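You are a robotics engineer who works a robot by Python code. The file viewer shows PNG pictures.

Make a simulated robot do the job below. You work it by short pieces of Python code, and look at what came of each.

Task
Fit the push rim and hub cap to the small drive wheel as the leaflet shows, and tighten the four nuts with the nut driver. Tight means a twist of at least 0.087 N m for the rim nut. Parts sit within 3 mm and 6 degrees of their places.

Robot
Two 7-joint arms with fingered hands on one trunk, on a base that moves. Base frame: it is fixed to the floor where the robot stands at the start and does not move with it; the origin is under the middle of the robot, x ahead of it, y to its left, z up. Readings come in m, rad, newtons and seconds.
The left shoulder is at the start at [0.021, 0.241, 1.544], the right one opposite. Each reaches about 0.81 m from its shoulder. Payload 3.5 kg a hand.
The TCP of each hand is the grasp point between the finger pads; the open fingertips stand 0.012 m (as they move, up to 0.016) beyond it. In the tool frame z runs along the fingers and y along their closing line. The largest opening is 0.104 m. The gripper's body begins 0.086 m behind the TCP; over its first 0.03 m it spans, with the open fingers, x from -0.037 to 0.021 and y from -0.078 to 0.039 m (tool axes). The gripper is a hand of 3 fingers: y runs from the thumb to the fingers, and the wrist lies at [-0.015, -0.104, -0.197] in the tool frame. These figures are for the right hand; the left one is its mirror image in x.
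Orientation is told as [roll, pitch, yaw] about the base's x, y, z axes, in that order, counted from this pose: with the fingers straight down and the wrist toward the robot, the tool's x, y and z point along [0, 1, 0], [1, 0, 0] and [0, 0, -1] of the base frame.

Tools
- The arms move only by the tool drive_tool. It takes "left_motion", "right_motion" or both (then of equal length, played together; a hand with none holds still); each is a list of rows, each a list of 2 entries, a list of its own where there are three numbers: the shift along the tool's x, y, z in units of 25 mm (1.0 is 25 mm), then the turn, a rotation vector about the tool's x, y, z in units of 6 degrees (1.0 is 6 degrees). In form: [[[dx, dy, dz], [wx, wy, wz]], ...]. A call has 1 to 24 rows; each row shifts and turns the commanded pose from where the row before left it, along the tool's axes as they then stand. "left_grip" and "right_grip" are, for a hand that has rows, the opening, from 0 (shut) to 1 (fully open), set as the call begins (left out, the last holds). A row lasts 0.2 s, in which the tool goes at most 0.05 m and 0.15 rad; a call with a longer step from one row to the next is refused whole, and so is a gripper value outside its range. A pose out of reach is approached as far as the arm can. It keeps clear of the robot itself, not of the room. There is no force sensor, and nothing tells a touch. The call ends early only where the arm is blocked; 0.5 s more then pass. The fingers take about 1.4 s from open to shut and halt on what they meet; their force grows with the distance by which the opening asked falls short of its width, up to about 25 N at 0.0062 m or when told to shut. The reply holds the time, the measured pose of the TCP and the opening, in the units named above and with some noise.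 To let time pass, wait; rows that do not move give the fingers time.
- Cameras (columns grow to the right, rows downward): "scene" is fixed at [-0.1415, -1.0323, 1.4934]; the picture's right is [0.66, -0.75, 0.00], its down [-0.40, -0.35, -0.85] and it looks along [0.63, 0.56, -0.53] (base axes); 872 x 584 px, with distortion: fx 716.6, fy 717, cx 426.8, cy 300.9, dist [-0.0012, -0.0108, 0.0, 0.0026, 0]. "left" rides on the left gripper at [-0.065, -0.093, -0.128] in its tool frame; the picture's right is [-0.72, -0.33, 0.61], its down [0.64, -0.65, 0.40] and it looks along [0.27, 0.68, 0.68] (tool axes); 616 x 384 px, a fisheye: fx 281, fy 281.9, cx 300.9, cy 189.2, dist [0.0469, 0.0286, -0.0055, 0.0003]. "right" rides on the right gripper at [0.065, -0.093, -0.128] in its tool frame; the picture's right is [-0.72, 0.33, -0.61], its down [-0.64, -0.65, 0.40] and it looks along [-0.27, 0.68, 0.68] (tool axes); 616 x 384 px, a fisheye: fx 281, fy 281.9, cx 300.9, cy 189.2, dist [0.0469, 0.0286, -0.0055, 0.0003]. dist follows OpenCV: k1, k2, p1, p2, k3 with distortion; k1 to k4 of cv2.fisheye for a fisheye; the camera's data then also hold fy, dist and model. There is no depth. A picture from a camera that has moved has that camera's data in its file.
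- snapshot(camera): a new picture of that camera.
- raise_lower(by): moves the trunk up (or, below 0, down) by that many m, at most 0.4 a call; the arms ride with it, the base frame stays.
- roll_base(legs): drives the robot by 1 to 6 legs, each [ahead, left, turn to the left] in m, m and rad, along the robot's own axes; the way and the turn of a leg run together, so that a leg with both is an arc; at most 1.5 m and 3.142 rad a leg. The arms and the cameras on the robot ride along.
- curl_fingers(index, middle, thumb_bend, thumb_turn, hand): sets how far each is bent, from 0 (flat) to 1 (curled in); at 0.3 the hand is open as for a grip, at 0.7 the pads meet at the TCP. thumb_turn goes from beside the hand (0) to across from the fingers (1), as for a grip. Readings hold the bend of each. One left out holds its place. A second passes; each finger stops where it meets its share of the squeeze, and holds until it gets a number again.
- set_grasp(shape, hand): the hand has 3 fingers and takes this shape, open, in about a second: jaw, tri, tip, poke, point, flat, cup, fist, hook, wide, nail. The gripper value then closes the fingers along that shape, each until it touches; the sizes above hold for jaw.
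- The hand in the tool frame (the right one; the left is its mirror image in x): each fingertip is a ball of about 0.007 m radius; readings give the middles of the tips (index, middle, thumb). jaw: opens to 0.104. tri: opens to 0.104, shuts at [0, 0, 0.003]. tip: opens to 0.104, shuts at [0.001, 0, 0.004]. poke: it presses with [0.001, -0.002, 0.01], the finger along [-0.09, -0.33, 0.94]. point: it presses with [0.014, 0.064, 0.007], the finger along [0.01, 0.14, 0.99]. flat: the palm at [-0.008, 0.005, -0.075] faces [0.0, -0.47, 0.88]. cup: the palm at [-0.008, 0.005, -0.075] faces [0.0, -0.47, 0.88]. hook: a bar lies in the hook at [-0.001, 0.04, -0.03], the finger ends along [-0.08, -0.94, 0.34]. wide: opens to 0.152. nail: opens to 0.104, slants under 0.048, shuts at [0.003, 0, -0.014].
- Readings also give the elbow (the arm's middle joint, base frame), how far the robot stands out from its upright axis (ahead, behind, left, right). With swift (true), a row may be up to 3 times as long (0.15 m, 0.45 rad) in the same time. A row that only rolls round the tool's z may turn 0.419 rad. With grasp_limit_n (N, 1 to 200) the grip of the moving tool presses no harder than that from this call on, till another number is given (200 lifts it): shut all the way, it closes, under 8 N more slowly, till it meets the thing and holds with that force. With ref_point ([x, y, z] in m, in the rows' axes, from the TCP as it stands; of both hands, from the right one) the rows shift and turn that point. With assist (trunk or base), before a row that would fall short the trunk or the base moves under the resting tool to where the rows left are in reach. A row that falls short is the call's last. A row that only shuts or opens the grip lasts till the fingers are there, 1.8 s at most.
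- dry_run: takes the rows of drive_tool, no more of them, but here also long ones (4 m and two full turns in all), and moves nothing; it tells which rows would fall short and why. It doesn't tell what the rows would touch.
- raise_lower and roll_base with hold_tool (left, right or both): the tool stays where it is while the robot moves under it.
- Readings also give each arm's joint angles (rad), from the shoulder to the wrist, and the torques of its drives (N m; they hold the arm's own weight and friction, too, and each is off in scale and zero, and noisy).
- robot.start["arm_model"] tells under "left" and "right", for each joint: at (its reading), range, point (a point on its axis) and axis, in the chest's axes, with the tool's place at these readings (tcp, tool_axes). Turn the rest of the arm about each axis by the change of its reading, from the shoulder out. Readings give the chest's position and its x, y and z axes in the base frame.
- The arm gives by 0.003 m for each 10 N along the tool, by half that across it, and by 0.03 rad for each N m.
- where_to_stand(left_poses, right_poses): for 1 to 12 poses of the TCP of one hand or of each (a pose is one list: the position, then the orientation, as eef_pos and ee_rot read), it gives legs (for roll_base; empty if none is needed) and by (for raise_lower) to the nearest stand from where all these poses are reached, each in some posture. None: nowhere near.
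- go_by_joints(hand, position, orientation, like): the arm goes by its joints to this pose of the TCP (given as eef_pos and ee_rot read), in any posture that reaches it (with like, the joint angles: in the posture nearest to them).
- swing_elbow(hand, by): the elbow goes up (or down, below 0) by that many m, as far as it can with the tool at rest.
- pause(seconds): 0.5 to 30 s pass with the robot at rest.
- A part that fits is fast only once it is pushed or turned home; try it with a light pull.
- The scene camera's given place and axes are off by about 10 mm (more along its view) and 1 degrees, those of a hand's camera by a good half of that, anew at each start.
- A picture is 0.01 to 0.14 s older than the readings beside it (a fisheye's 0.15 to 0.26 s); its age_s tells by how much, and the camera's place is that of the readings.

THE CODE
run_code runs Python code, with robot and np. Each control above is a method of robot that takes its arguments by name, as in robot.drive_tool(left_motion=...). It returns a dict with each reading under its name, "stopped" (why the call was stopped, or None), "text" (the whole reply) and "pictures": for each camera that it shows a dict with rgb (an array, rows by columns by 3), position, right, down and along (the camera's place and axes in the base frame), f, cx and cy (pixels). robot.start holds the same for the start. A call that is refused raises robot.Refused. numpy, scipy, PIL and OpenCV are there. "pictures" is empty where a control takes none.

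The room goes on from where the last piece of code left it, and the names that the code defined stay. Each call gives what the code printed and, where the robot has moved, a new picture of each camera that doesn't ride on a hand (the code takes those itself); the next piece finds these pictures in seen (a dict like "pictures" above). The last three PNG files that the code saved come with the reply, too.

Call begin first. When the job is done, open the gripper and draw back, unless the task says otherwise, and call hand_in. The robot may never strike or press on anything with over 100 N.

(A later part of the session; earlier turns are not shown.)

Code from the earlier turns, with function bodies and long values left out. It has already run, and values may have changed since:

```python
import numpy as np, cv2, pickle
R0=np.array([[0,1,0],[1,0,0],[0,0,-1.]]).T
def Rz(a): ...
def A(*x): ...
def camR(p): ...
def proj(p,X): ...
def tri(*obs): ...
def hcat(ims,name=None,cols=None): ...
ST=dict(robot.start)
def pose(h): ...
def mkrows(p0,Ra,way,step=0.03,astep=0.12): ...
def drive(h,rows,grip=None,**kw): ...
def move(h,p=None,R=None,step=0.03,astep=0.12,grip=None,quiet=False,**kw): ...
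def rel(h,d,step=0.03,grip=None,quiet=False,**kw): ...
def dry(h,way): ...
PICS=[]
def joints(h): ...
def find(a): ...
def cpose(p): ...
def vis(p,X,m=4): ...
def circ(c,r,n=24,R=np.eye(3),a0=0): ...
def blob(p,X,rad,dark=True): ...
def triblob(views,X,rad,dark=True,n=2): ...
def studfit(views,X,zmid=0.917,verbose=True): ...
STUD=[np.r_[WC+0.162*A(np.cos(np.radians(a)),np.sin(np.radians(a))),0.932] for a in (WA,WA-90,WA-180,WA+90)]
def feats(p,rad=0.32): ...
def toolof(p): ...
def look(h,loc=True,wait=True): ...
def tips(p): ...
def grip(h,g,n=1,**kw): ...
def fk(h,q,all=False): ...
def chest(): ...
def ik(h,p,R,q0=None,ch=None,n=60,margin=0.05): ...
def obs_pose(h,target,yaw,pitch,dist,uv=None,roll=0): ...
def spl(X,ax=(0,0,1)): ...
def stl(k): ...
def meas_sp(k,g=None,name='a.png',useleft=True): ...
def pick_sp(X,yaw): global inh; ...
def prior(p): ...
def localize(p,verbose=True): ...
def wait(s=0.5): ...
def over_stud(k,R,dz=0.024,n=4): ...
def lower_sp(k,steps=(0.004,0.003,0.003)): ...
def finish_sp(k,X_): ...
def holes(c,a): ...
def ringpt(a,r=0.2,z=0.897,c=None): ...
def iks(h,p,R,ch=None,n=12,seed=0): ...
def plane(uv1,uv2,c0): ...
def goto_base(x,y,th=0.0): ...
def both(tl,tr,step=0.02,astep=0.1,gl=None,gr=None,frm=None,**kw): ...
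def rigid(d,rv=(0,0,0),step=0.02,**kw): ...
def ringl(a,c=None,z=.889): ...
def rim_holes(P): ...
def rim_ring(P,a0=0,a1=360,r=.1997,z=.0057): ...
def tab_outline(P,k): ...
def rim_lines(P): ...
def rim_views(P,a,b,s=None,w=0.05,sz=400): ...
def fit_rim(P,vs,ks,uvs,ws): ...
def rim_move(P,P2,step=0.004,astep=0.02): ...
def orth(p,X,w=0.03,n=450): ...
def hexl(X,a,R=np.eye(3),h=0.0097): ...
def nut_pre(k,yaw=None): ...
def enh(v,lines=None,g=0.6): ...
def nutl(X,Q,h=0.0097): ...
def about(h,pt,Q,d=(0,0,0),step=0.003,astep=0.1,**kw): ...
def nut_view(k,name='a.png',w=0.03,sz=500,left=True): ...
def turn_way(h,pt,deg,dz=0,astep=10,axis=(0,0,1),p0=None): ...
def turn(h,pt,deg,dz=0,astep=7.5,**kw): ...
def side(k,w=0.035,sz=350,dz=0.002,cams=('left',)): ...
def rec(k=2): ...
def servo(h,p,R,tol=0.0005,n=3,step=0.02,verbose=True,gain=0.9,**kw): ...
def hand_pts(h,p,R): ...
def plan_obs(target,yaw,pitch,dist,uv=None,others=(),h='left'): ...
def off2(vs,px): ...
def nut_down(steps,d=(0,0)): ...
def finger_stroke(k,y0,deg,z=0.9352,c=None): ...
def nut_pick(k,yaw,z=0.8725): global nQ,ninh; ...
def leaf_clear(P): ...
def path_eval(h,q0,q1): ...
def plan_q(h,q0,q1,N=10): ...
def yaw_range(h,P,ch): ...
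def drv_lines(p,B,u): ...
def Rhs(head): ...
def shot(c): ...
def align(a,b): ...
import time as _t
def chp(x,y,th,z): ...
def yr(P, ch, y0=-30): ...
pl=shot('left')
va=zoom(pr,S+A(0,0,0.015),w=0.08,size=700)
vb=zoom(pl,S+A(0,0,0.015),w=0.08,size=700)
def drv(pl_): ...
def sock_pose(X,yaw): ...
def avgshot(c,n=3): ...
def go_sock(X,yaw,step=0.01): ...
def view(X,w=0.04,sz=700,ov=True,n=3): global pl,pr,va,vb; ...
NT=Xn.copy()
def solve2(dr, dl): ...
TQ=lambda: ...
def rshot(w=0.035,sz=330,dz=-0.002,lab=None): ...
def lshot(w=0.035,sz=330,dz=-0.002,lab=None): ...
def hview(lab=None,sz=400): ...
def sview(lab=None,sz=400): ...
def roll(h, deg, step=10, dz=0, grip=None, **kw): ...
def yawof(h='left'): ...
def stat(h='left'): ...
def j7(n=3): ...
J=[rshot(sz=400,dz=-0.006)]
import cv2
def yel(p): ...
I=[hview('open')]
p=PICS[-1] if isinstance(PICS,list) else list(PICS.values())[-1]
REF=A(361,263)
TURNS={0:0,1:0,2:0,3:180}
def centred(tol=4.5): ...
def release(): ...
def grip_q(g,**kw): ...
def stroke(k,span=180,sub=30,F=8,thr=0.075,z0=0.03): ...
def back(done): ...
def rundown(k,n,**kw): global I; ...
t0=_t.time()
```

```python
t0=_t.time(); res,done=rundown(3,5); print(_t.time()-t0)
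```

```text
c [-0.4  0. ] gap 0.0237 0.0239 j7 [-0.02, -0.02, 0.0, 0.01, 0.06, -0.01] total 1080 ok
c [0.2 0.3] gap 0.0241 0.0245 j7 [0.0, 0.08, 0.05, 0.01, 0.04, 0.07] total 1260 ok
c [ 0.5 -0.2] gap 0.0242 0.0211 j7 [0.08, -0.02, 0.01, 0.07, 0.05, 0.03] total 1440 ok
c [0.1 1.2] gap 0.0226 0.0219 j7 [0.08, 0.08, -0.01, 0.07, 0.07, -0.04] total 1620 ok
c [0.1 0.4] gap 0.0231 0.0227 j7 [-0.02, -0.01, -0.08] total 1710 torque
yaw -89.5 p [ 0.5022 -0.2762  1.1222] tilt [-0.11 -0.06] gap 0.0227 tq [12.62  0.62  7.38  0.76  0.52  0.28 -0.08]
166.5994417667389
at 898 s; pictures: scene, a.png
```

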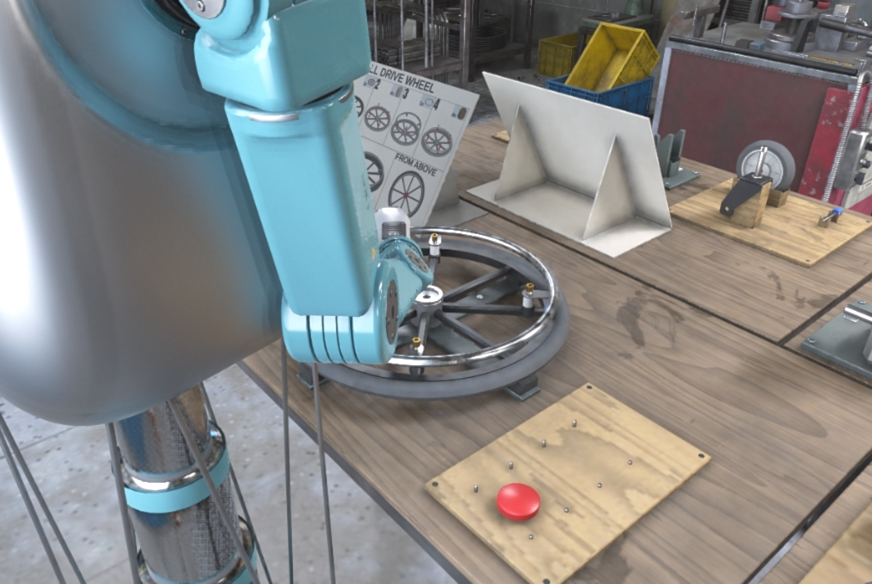

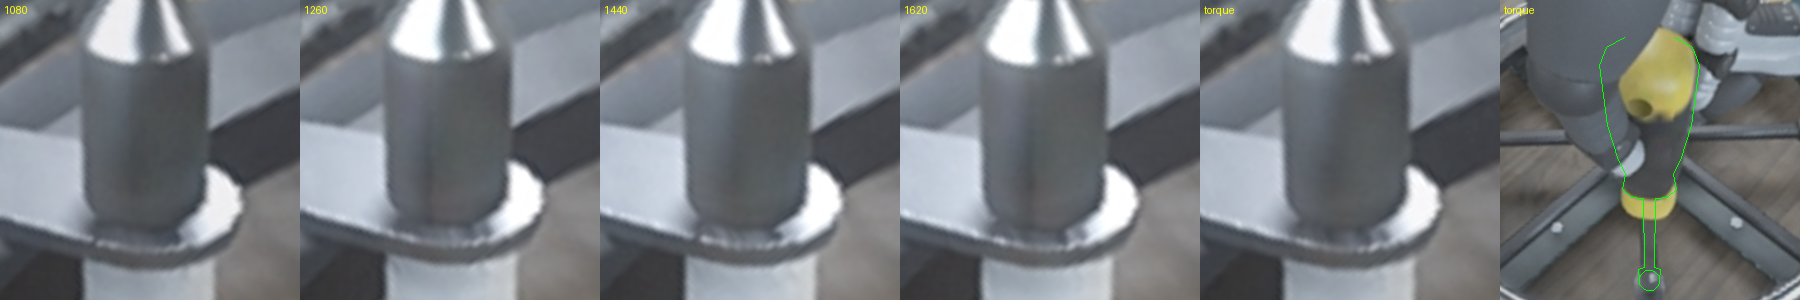

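```python
I=[hview('slip',sz=400)]
drive('left',[[[0,0,0.04],[0,0,0]]]); release(); wait(0.5); print(stat(), j7(3))
I.append(hview('open'))
roll('left',-30,step=10); wait(0.5); print(stat(), j7(3), centred())
I.append(hview('back30')); I.append(sview())
hcat(I,'a.png',len(I))
```

```text
yaw -89.8 p [ 0.5021 -0.277   1.1223] tilt [-0.06 -0.17] gap 0.0593 tq [10.85  0.55  6.    0.35  0.34  0.29  0.03] 0.027
yaw -59.9 p [ 0.5035 -0.2767  1.1213] tilt [-0.12  0.2 ] gap 0.0594 tq [10.05  0.57  5.76  0.54  0.04  0.55 -0.01] 0.023 (np.True_, array([-0.5,  0.4]))
at 906 s; pictures: scene, a.png
```

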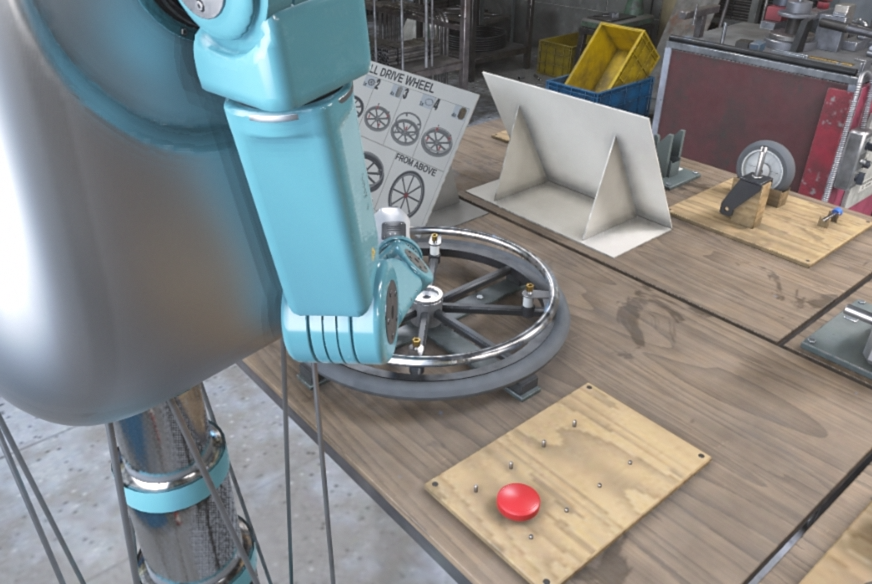

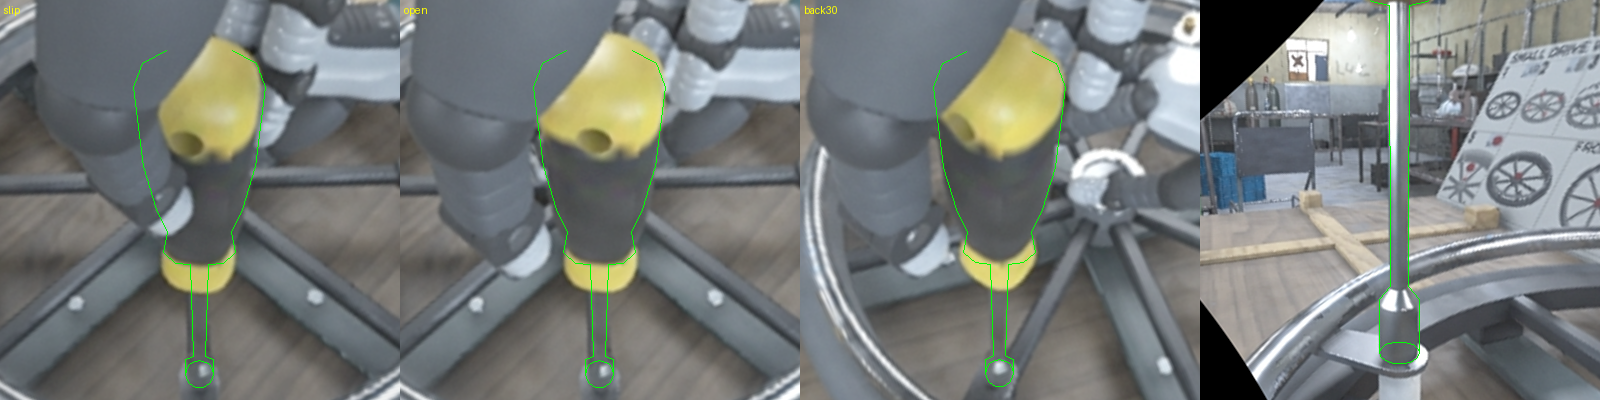

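```python
def tighten(k,F=18,target=-0.19,maxdeg=60,st=5):
    global I
    grip_q(0.0,grasp_limit_n=F); drive('left',[[[0,0,-0.04],[0,0,0]]]); print(stat(),j7(2))
    I=[hview('grip',sz=300)]; done=0; log=[]
    while done<maxdeg:
        if not roll('left',st,step=2.5): break
        done+=st; t=j7(2); log.append((done,t,ST['left_finger_gap']))
        if done%10==0 or t<target: I.append(hview(f'{done} {t}',sz=300))
        if t<target: break
    print(log); print(stat())
    hcat(I,'a.png',min(6,len(I)))
    return done
done=tighten(3)
```

```text
yaw -59.8 p [ 0.5036 -0.2766  1.1215] tilt [-0.16  0.17] gap 0.0209 tq [10.1   0.23  6.37  0.69 -0.1   0.71  0.03] 0.01
[(5, -0.025, 0.0196), (10, -0.125, 0.0196), (15, -0.165, 0.0196), (20, -0.175, 0.0199), (25, -0.165, 0.0199), (30, -0.18, 0.0199), (35, -0.215, 0.0208)]
yaw -94.3 p [ 0.5022 -0.2787  1.1214] tilt [-0.12 -0.05] gap 0.0208 tq [12.76  0.07  7.05  0.36  0.33  0.25 -0.2 ]
at 923 s; pictures: scene, a.png
```

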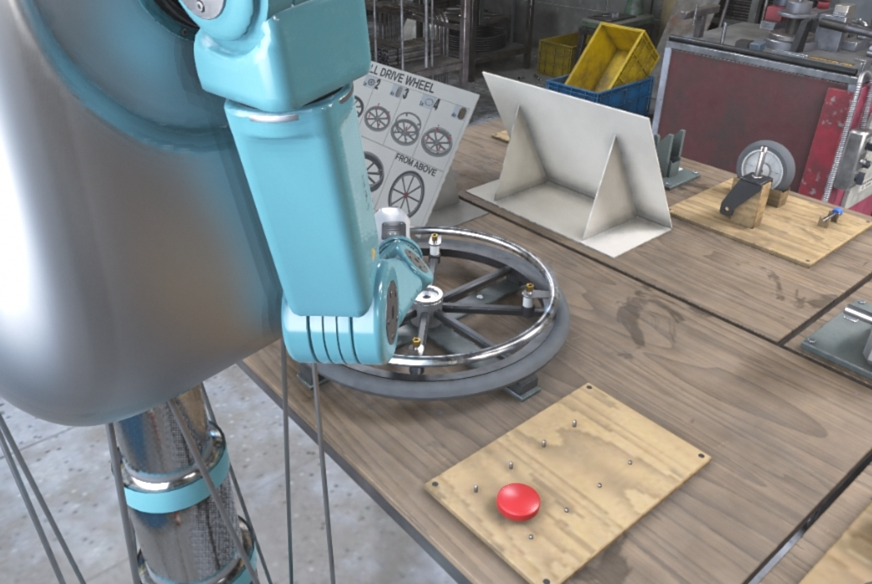

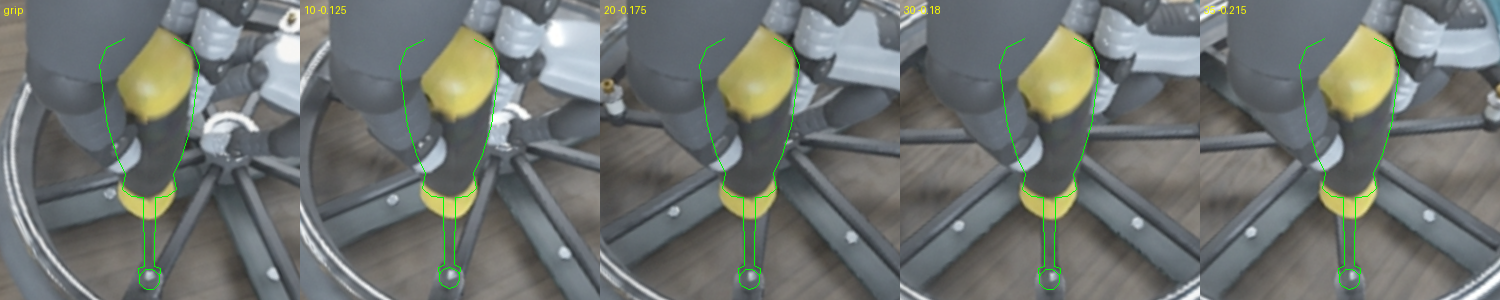

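```python
def unload():
    for i in range(5):
        roll('left',-2.5,step=2.5); t=j7(2); print('unwind',t,end='; ')
        if t>-0.01: break
    print()
def liftoff(h=0.026):
    for d in (0.003,0.004,0.007):
        rel('left',A(0,0,d),step=0.002,quiet=True); wait(0.5); print(stat())
    rel('left',A(0,0,h-0.014),step=0.005,quiet=True); wait(0.6); print(stat())
unload(); liftoff()
view(NT+A(0,0,-0.002),w=0.06,ov=True)
```

```text
unwind -0.16; unwind -0.075; unwind -0.015; unwind 0.03; 
yaw -85.1 p [ 0.5035 -0.2762  1.1268] tilt [-0.04 -0.18] gap 0.0209 tq [10.68  0.13  6.24  0.34  0.38  0.41  0.05]
yaw -85.1 p [ 0.5032 -0.2772  1.1292] tilt [-0.05 -0.06] gap 0.0209 tq [11.02  0.04  6.35  0.35  0.38  0.45  0.03]
yaw -85.1 p [ 0.5019 -0.2776  1.1362] tilt [-0.04 -0.18] gap 0.0214 tq [11.12  0.09  6.36  0.32  0.36  0.43  0.03]
yaw -85.1 p [ 0.5022 -0.2773  1.149 ] tilt [-0.04 -0.18] gap 0.0215 tq [10.81 -0.16  6.39  0.27  0.34  0.44  0.02]
socket model [ 0.5008 -0.28    0.9546] axis [-0.0175 -0.0189 -0.9997]
at 936 s; pictures: scene, a.png
```

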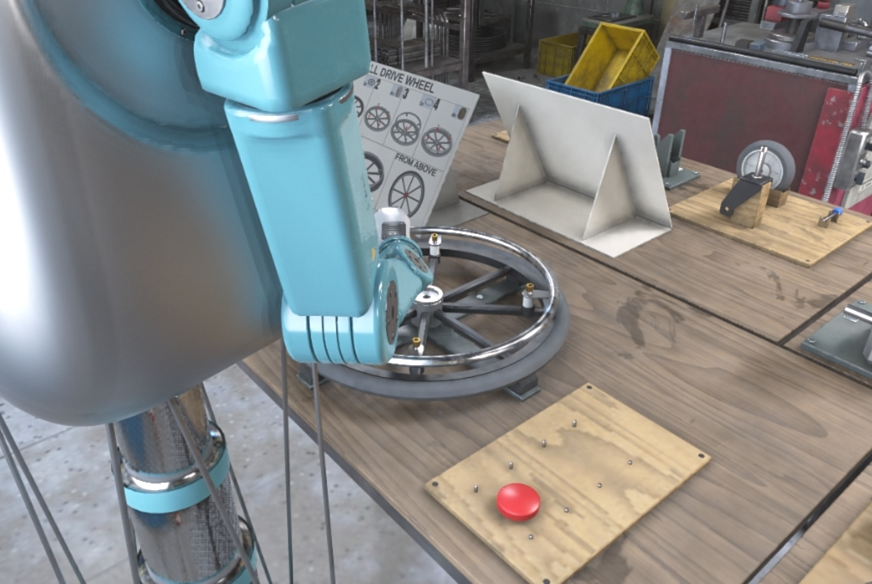

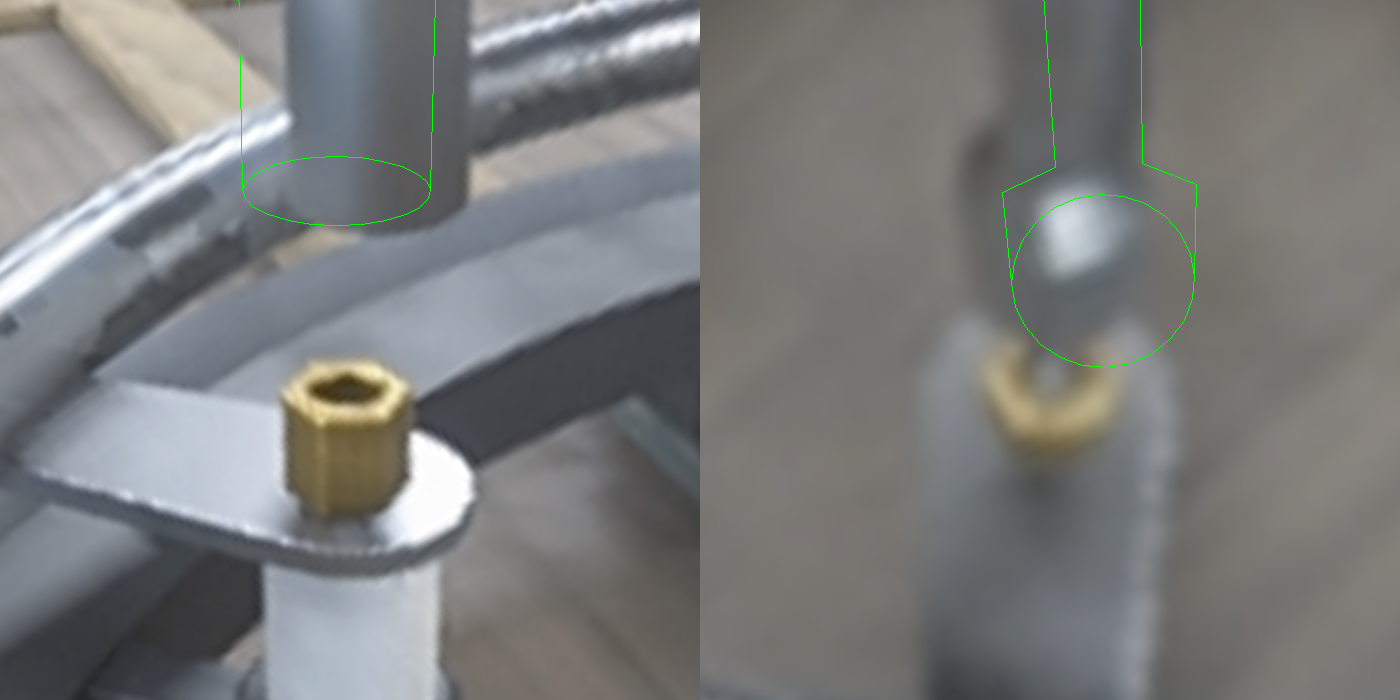

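```python
Xs,e1=tri((va,(378,200)),(vb,(360,270))); Xn,e2=tri((va,(348,388)),(vb,(350,378)))
tl,Rl_=toolof(pl); print(Xs,e1,Xn,e2); sk_l=Rl_.T@(Xs-tl); print(sk_l)
NUTFIN={3:Xn.copy()}
rel('left',A(0,0,0.025),step=0.01)
k=2; S=A(STUD[k][0],STUD[k][1],0.94)
for yw,pt,d in ((50,-44,0.17),(65,-44,0.17),(80,-44,0.17),(95,-44,0.17)):
    o=plan_obs(S,yw,pt,d,(100,195),h='right')
P=A(S[0],S[1],1.17)
for y0 in (30,15,0):
    print(y0); dry('left',[(P,Rz(-40)@R0),(P-A(0,0,0.045),Rz(-40)@R0),(P-A(0,0,0.045),Rz(y0)@R0)])
    dry('left',[(P,Rz(-80)@R0),(P-A(0,0,0.045),Rz(y0-180)@R0)])
```

```text
[ 0.5049 -0.2793  0.9524] [3.7 3.7] [ 0.5037 -0.2762  0.9338] [6. 6.]
[0.0006 0.0025 0.1965]
left at [ 0.5027 -0.2773  1.1736] moved mm [ 0.5  0.  24.6] gap 0.0215
P [ 0.5451 -0.5689  0.9848] cam [ 0.4033 -0.6403  1.0171] az 66.0 el 27.0 ik 0.0 [ 0.07  0.52 -0.54  1.29  2.52 -0.59 -2.15] leaf 0.478 minz 0.972 other []
P [ 0.5597 -0.5461  0.9848] cam [ 0.4411 -0.6517  1.0171] az 81.0 el 27.0 ik 0.0 [ 0.34  0.49 -0.73  1.01  2.5  -0.87 -2.12] leaf 0.452 minz 0.972 other []
P [ 0.5679 -0.5202  0.9848] cam [ 0.4807 -0.6529  1.0171] az 96.0 el 27.0 ik 0.0 [ 0.62  0.31 -0.88  0.52  2.47 -1.23 -2.18] leaf 0.429 minz 0.972 other []
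P [ 0.5691 -0.4932  0.9848] cam [ 0.5192 -0.6439  1.0171] az 111.0 el 27.0 ik 0.0289 [ 0.83  0.09 -1.01  0.08  2.41 -1.53 -2.29] leaf 0.411 minz 0.972 other []
30
every row is in reach
left fingertips at the last pose, as now bent (base frame): [[0.483, -0.502, 1.12], [0.476, -0.486, 1.121], [0.447, -0.513, 1.121]]
every row is in reach
left fingertips at the last pose, as now bent (base frame): [[0.449, -0.503, 1.12], [0.457, -0.518, 1.121], [0.485, -0.491, 1.121]]
15
every row is in reach
left fingertips at the last pose, as now bent (base frame): [[0.483, -0.506, 1.12], [0.479, -0.489, 1.121], [0.445, -0.508, 1.121]]
every row is in reach
left fingertips at the last pose, as now bent (base frame): [[0.45, -0.498, 1.12], [0.453, -0.515, 1.121], [0.488, -0.496, 1.121]]
0
every row is in reach
left fingertips at the last pose, as now bent (base frame): [[0.481, -0.51, 1.12], [0.482, -0.493, 1.121], [0.444, -0.502, 1.121]]
every row is in reach
left fingertips at the last pose, as now bent (base frame): [[0.451, -0.494, 1.12], [0.45, -0.511, 1.121], [0.488, -0.502, 1.121]]
at 937 s; pictures: scene
```

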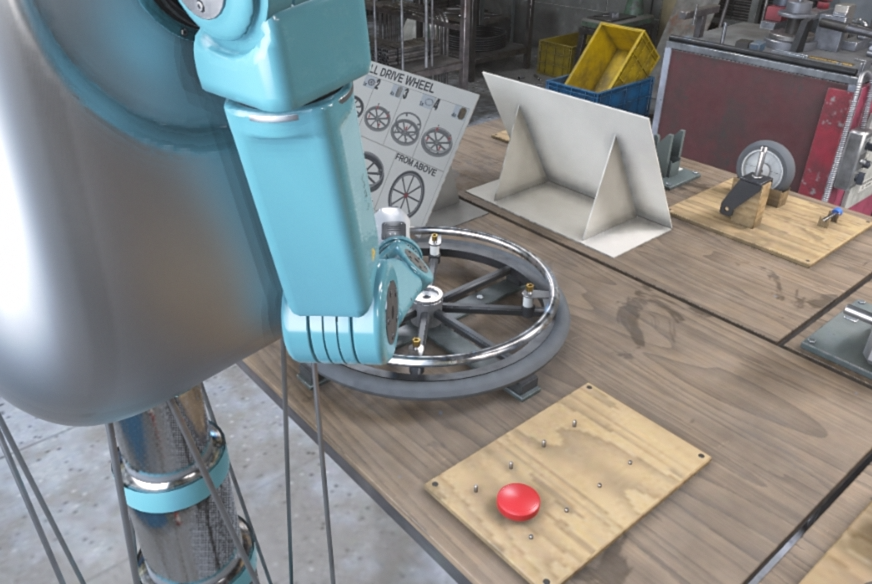

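```python
def okdry(h,way):
    p0,Ra=pose(h); rows=mkrows(p0,Ra,way,step=0.1,astep=0.4)
    r=robot.dry_run(**{h+'_motion':rows}); t=r['text']
    ok='every row is in reach' in t
    if not ok: print(t[:400])
    return ok
o=obs_pose('right',S,52,-44,0.17,(100,195))
t,R=pose('right')
way=[(t+A(0,0,0.03),R),(o[0]+A(0,0,0.03),o[1]),(o[0],o[1])]
if okdry('right',way):
    for P_,R_ in way: move('right',P_,R_,step=0.025)
    NT=A(S[0],S[1],0.9395)
    go_sock(NT+A(0,0,0.035),-44,step=0.02)
    go_sock(NT+A(0,0,0.014),-44,step=0.007)
    wait(0.7); print(stat()); joints('left'); joints('right')
    view(NT+A(0,0,0.005),w=0.05,ov=True)
```

```text
right at [ 0.5755 -0.3526  1.0126] err mm [2.1 0.6 0.1] deg [0.05 0.13 0.12] gap 0.0193
right at [ 0.5442 -0.5668  1.0164] err mm [-3.2 -0.7  1.6] deg [-0.12 -0.06 -0.04] gap 0.0194
right at [ 0.5475 -0.5656  0.9858] err mm [0.1 0.5 1. ] deg [-0.07 -0.1  -0.15] gap 0.0194
left at [ 0.4649 -0.5022  1.1715] err mm [1.4 0.6 0.3] deg [ 0.25 -0.08  0.5 ] gap 0.0196
left at [ 0.4632 -0.5031  1.1483] err mm [-0.4 -0.5 -1.8] deg [ 0.17 -0.22 -0.04] gap 0.0196
yaw -44.1 p [ 0.4634 -0.5032  1.1486] tilt [-0.54  0.6 ] gap 0.0196 tq [11.78 -0.91  6.67  0.8  -0.57  0.26  0.03]
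left q [1.368, 0.213, -1.78, 1.979, 0.682, -1.143, 1.211] tq [11.78, -0.91, 6.67, 0.8, -0.57, 0.26, 0.03] elbow [0.4391, -0.1478, 1.3935] chest [0.1265, -0.4272, 1.466] base [0.1198, -0.4273, 0.003]
right q [0.087, 0.496, -0.51, 1.258, 2.436, -0.642, -2.103] tq [7.23, 5.57, 2.6, 5.71, 0.81, -0.47, 0.11] elbow [0.1953, -0.7998, 1.1945] chest [0.1265, -0.4272, 1.466] base [0.1198, -0.4273, 0.003]
socket model [ 0.4661 -0.5027  0.9527] axis [ 0.0042  0.0033 -1.    ]
at 945 s; pictures: scene, a.png
```

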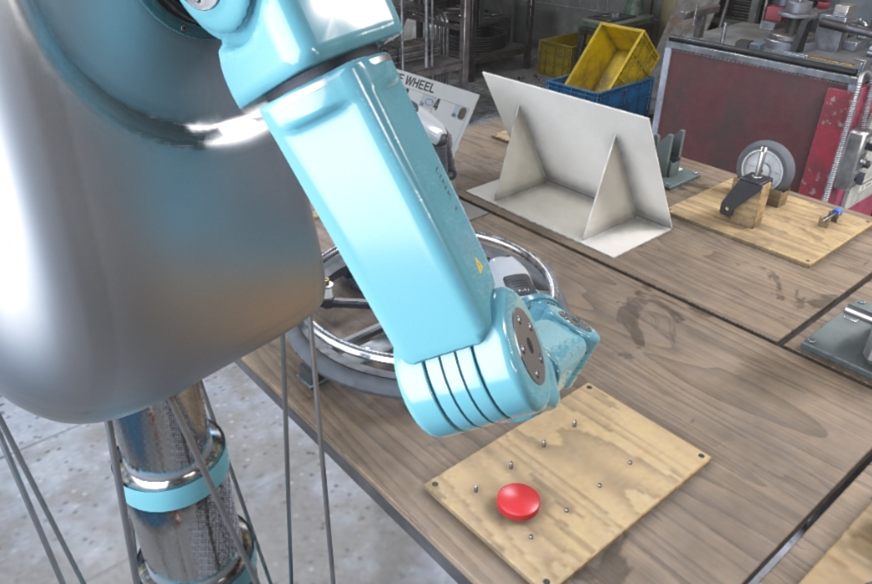

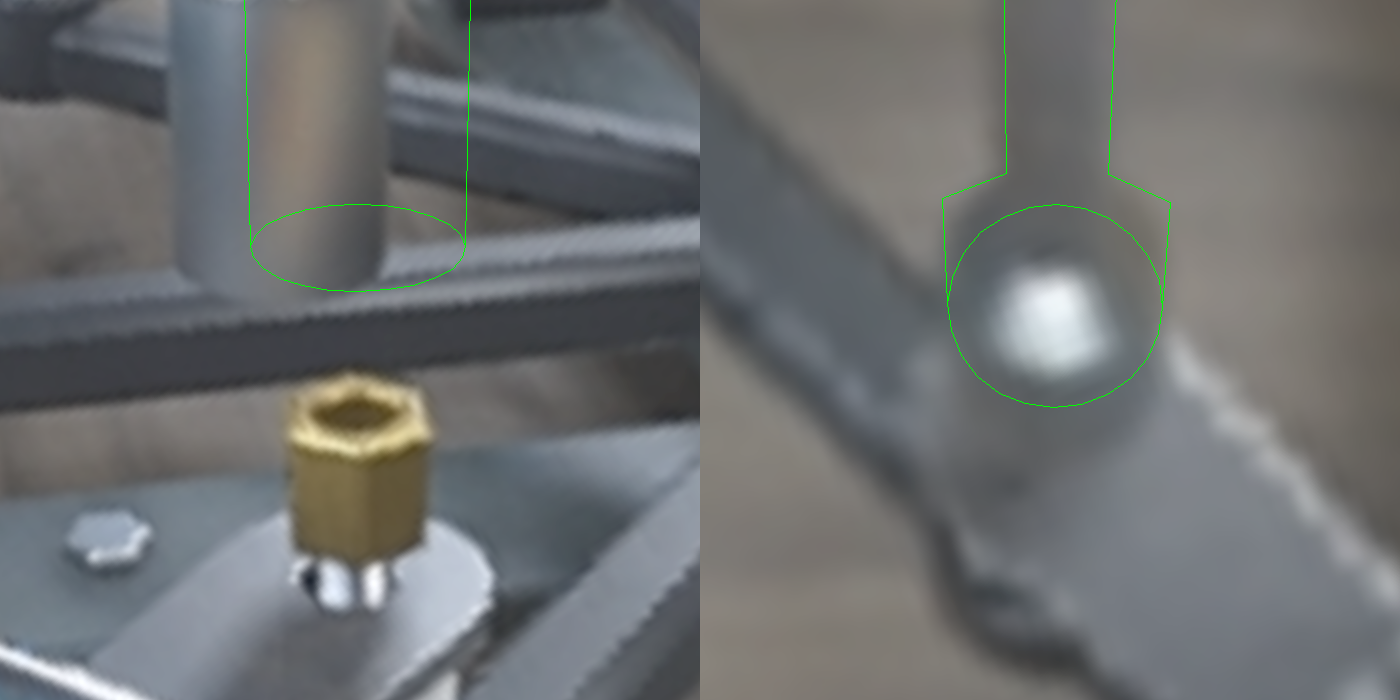

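```python
print(ST['left_fingertips'], centred())
Xs,e1=tri((va,(280,260)),(vb,(352,365))); print(Xs,e1)
tl,Rl_=toolof(pl); print(Rl_.T@(Xs-tl))
hcat([hview(sz=500),sview(sz=500)],'a.png')
```

```text
[[-0.0083, 0.0147, 0.0044], [0.0089, 0.0158, 0.004], [0.0002, -0.0218, 0.0027]] (np.True_, array([1.4, 2.5]))
[ 0.4613 -0.5016  0.9523] [9.2 9.2]
[-0.002  -0.0016  0.197 ]
at 945 s; pictures: a.png
```

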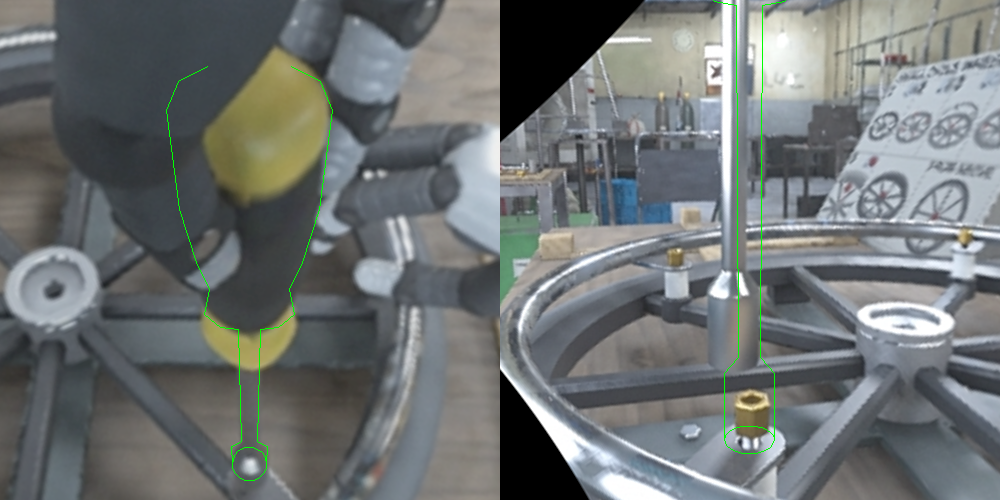

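```python
sk_l=Rl_.T@(Xs-tl)
d=solve2(280-360,2); print(d)
rel('left',-d+A(0,0,-0.003),step=0.002)
wait(0.7); print(stat())
view(NT+A(0,0,0.002),ov=False)
```

```text
[-0.0059  0.0008  0.    ]
left at [ 0.4687 -0.5039  1.1467] moved mm [ 5.3 -0.7 -1.9] gap 0.0196
yaw -44.1 p [ 0.4686 -0.5035  1.1466] tilt [-0.54  0.6 ] gap 0.0196 tq [11.73 -0.97  6.63  0.81 -0.55  0.25  0.03]
socket model [ 0.4666 -0.5018  0.9492] axis [-0.0233  0.0076 -0.9997]
at 947 s; pictures: scene, a.png
```

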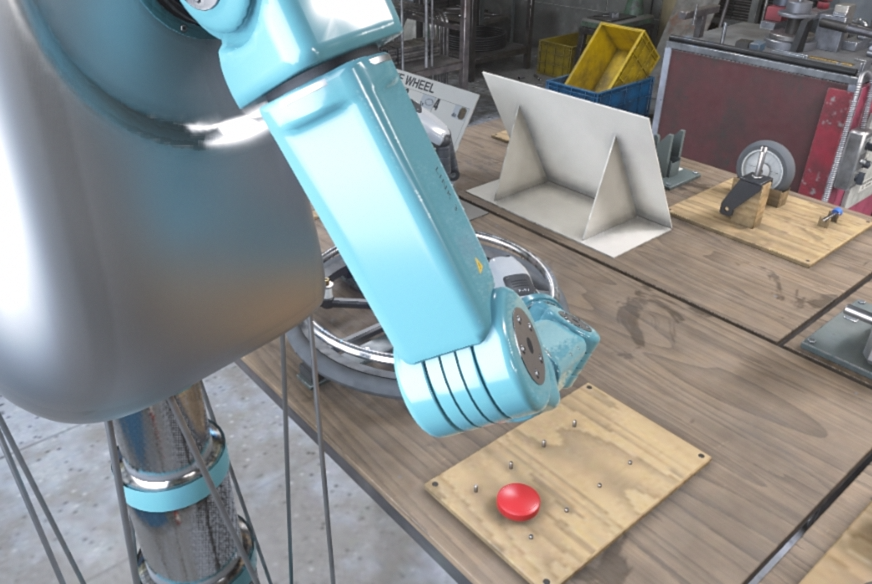

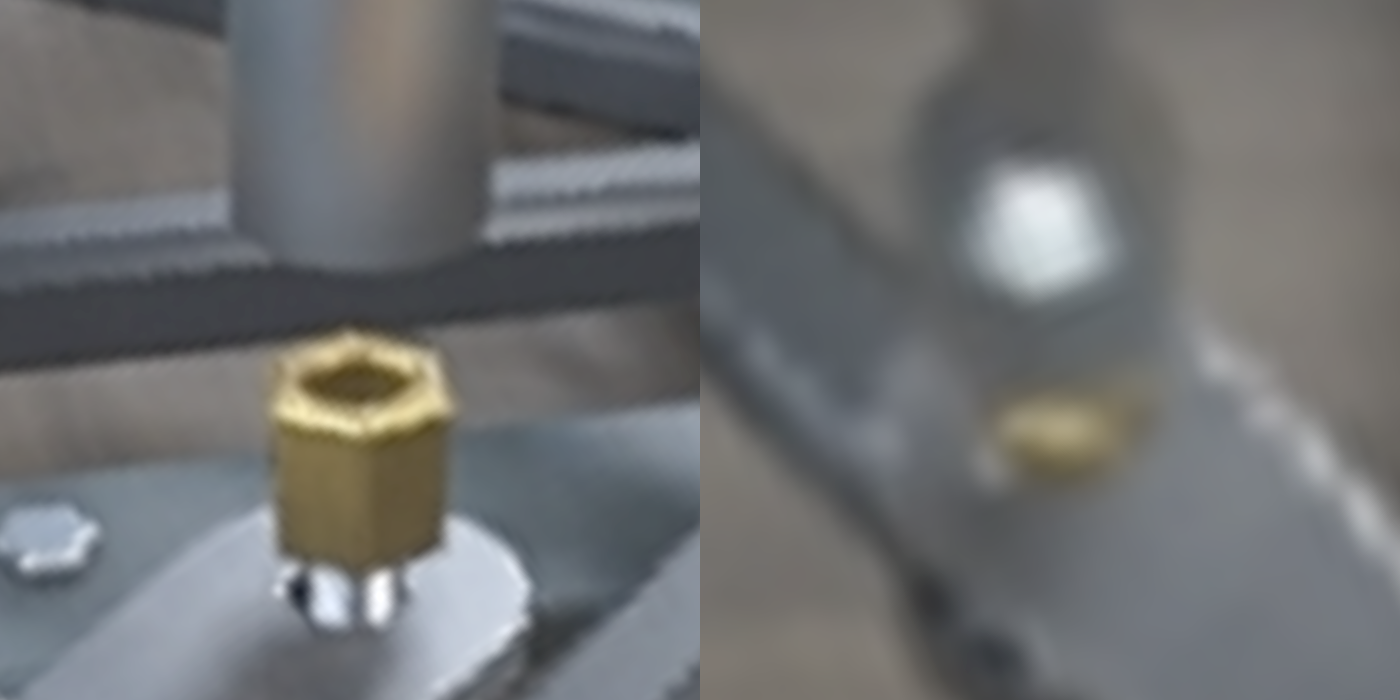

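```python
d=solve2(0,-17); print(d)
rel('left',-d+A(0,0,-0.007),step=0.002)
wait(0.7); print(stat())
view(NT+A(0,0,0.002),ov=False)
```

```text
[0.0004 0.0009 0.    ]
left at [ 0.4689 -0.5044  1.1384] moved mm [ 0.3 -0.9 -8.2] gap 0.0191
yaw -44.1 p [ 0.4689 -0.5045  1.1385] tilt [-0.54  0.6 ] gap 0.0191 tq [11.87 -1.23  6.62  0.89 -0.56  0.28  0.01]
socket model [ 0.4663 -0.5029  0.9416] axis [-0.0216  0.0071 -0.9997]
at 949 s; pictures: scene, a.png
```

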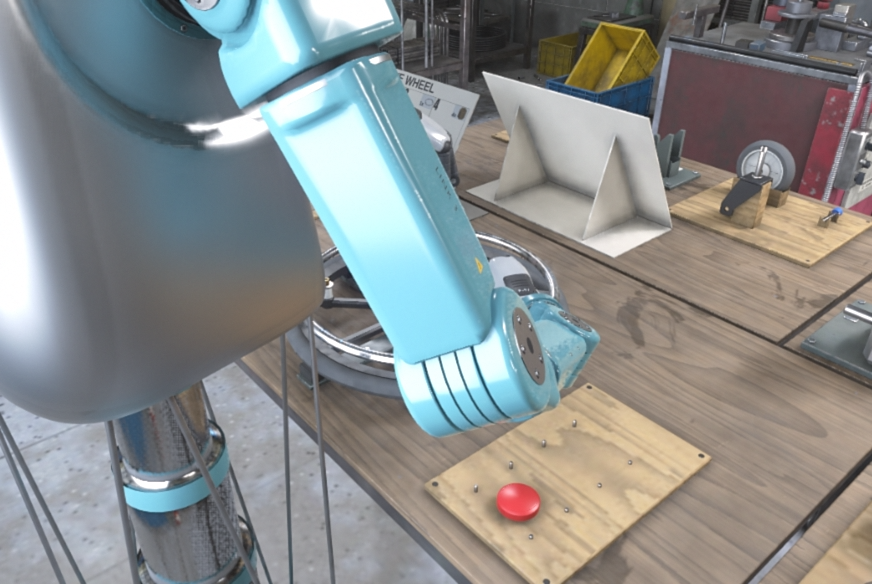

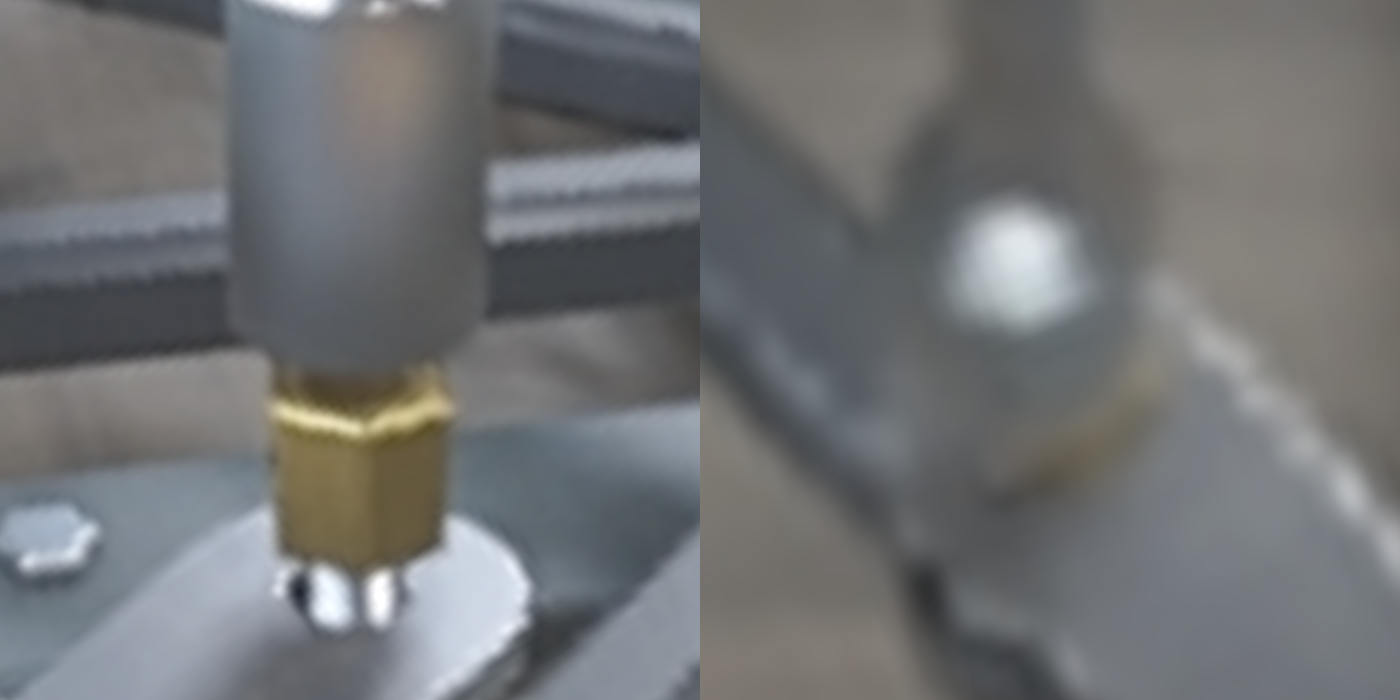

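```python
def hl(p):
    uv=proj(pl,(toolof(pl)[0]+toolof(pl)[1]@A(0,0,0.18))[None])[0]
    x,y=int(uv[0]),int(uv[1])
    sub=p['rgb'][y-8:y+8,x-8:x+9].astype(float).min(2); g=np.clip(sub-(sub.max()*0.6+np.median(sub)*0.4),0,None)
    yy,xx=np.mgrid[y-8:y+8,x-8:x+9]
    return np.round([(g*xx).sum()/g.sum(),(g*yy).sum()/g.sum()],2)
LP=[q for q in (PICS if isinstance(PICS,list) else PICS.values()) if q['cam']=='left'][-9:]
for q in LP: print(q['id'],q['st']['time_s'],hl(q),[np.round(c,1) for c,a in yel(q)])
for i in range(3):
    wait(1.0); q=shot('left'); print(q['st']['time_s'],hl(q),[np.round(c,1) for c,a in yel(q)],ST['left_finger_gap'])
```

```text
496 922.7 [403.89 281.82] [array([292.3, 226.7]), array([361.6, 265.9])]
498 935.8 [401.66 280.12] [array([292.6, 227.9]), array([360.5, 265. ])]
499 940.5 [405.11 281.13] [array([291.9, 227.8]), array([361.7, 265.4])]
500 943.4 [404.07 282.19] [array([292.1, 226.2]), array([362.3, 265.7])]
502 945.2 [404.34 282.11] [array([292. , 227.3]), array([362.3, 265.5])]
503 945.2 [404.32 282.09] [array([291.9, 227.3]), array([362.4, 265.5])]
504 945.2 [404.35 282.13] [array([291.7, 226.6]), array([362.4, 265.6])]
507 947.0 [404.64 282.21] [array([291.9, 227.1]), array([362.4, 265.6])]
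509 948.9 [403.28 283.98] [array([292.2, 226.9]), array([361.9, 266.7])]
949.9 [403.26 284.01] [array([292.3, 227. ]), array([361.9, 266.7])] 0.0191
950.9 [403.25 284.01] [array([292.3, 227.1]), array([361.9, 266.7])] 0.0191
951.9 [403.25 283.99] [array([292.4, 227.2]), array([361.9, 266.7])] 0.0191
at 952 s; pictures: scene
```

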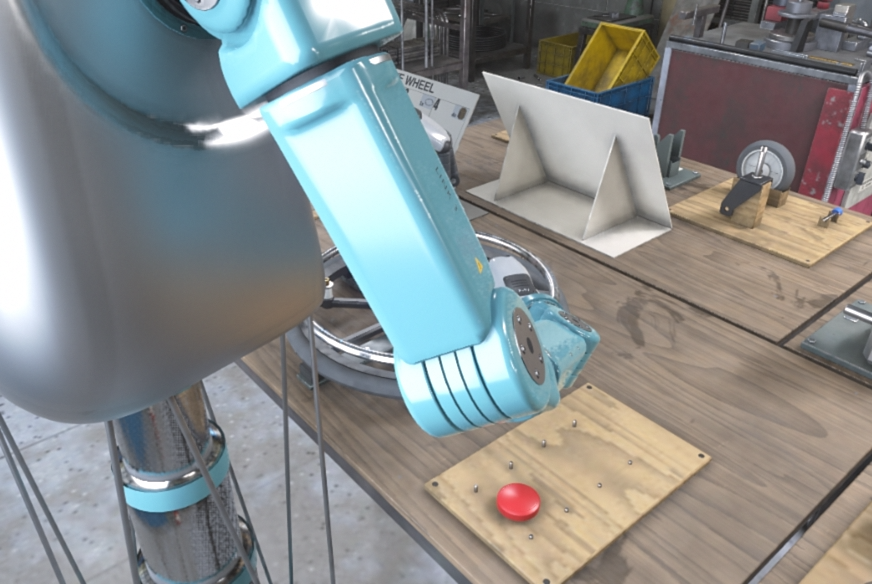

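```python
d=solve2(-3,-42); print(d)
rel('left',-d+A(0,0,-0.001),step=0.001)
wait(0.7); print(stat())
view(NT+A(0,0,0.002),ov=False); print(hl(pl))
```

```text
[0.0008 0.0023 0.    ]
left at [ 0.4681 -0.5055  1.1378] moved mm [-0.8 -1.1 -0.7] gap 0.0195
yaw -44.1 p [ 0.4681 -0.5055  1.1378] tilt [-0.54  0.6 ] gap 0.0195 tq [11.79 -1.09  6.66  0.84 -0.56  0.27  0.03]
socket model [ 0.4656 -0.5043  0.9411] axis [-0.0224  0.0071 -0.9997]
[400.85 285.95]
at 954 s; pictures: scene, a.png
```

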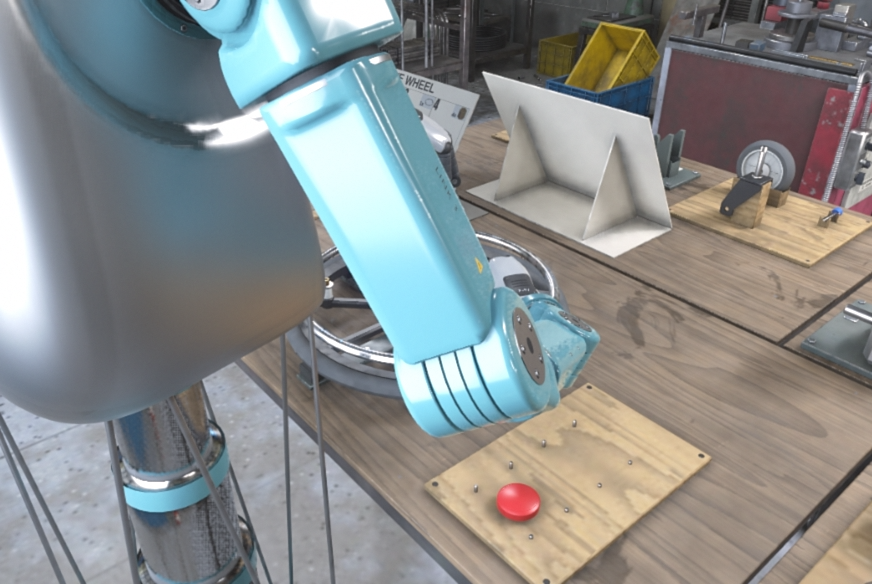

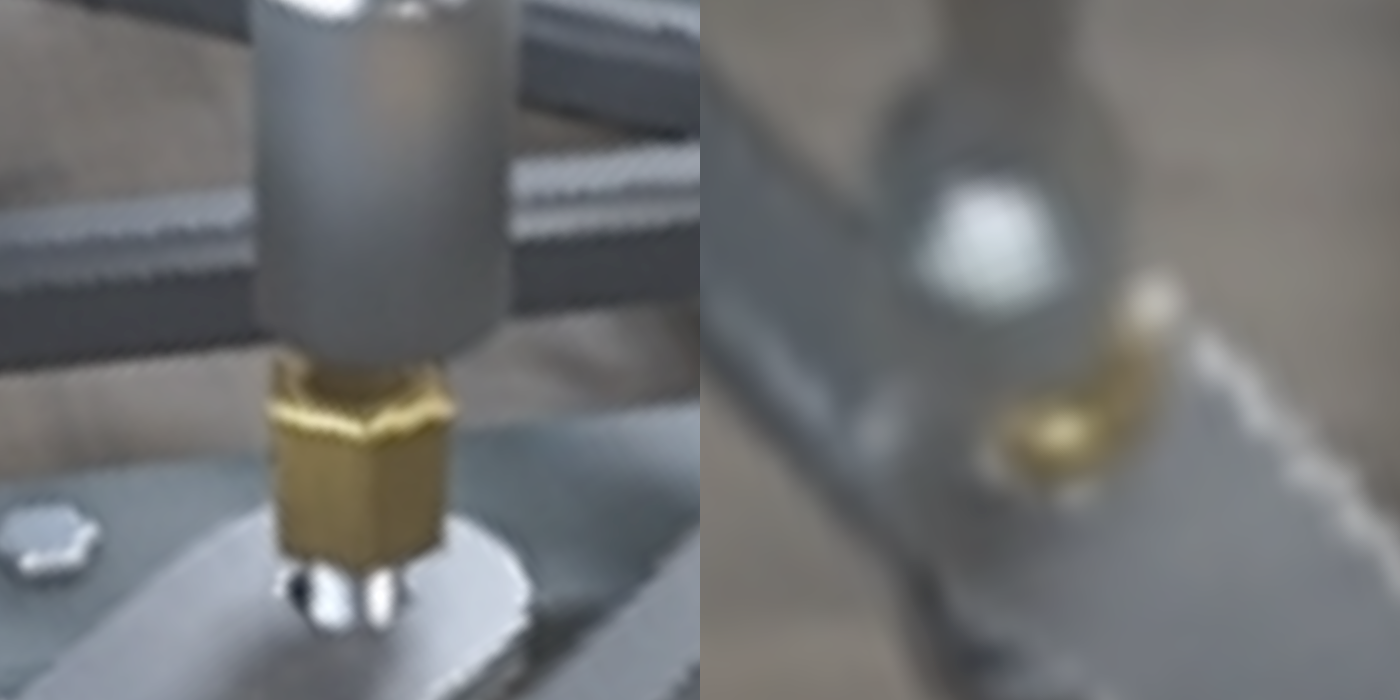

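```python
rel('left',A(0,0,0.003),step=0.002,grip=0.0,grasp_limit_n=9); wait(0.7); q=shot('left'); print(hl(q),ST['left_fingertips'])
for dz in (0.002,-0.002,0.002,-0.002):
    rel('left',A(0,0,dz),step=0.001,quiet=True); wait(0.6); q=shot('left'); print(hl(q),[np.round(c,1) for c,a in yel(q)],ST['left_fingertips'])
view(NT+A(0,0,0.002),ov=False); hcat([hview(sz=500),sview(sz=500)],'b.png')
```

```text
left at [ 0.466  -0.5078  1.1414] moved mm [-2.1 -2.3  3.6] gap 0.0212
[403.32 282.87] [[-0.0093, 0.0145, 0.0044], [0.0093, 0.0175, 0.004], [0.0, -0.0234, 0.0028]]
[403.27 282.93] [array([292.3, 227. ]), array([361.8, 266.4])] [[-0.0093, 0.0145, 0.0044], [0.0093, 0.0175, 0.004], [0.0, -0.0234, 0.0028]]
[403.31 282.86] [array([292.3, 227.4]), array([361.9, 266.3])] [[-0.0093, 0.0145, 0.0044], [0.0093, 0.0175, 0.004], [0.0, -0.0234, 0.0028]]
[405.82 282.82] [array([291.9, 227.2]), array([363., 266.])] [[-0.0093, 0.0145, 0.0044], [0.0093, 0.0175, 0.004], [0.0, -0.0225, 0.0029]]
[406.   282.86] [array([292. , 227.4]), array([363. , 265.9])] [[-0.0093, 0.0145, 0.0044], [0.0093, 0.0175, 0.004], [0.0, -0.0225, 0.0029]]
socket model [ 0.466  -0.5052  0.9448] axis [-0.0226  0.0088 -0.9997]
at 960 s; pictures: scene, a.png, b.png
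```

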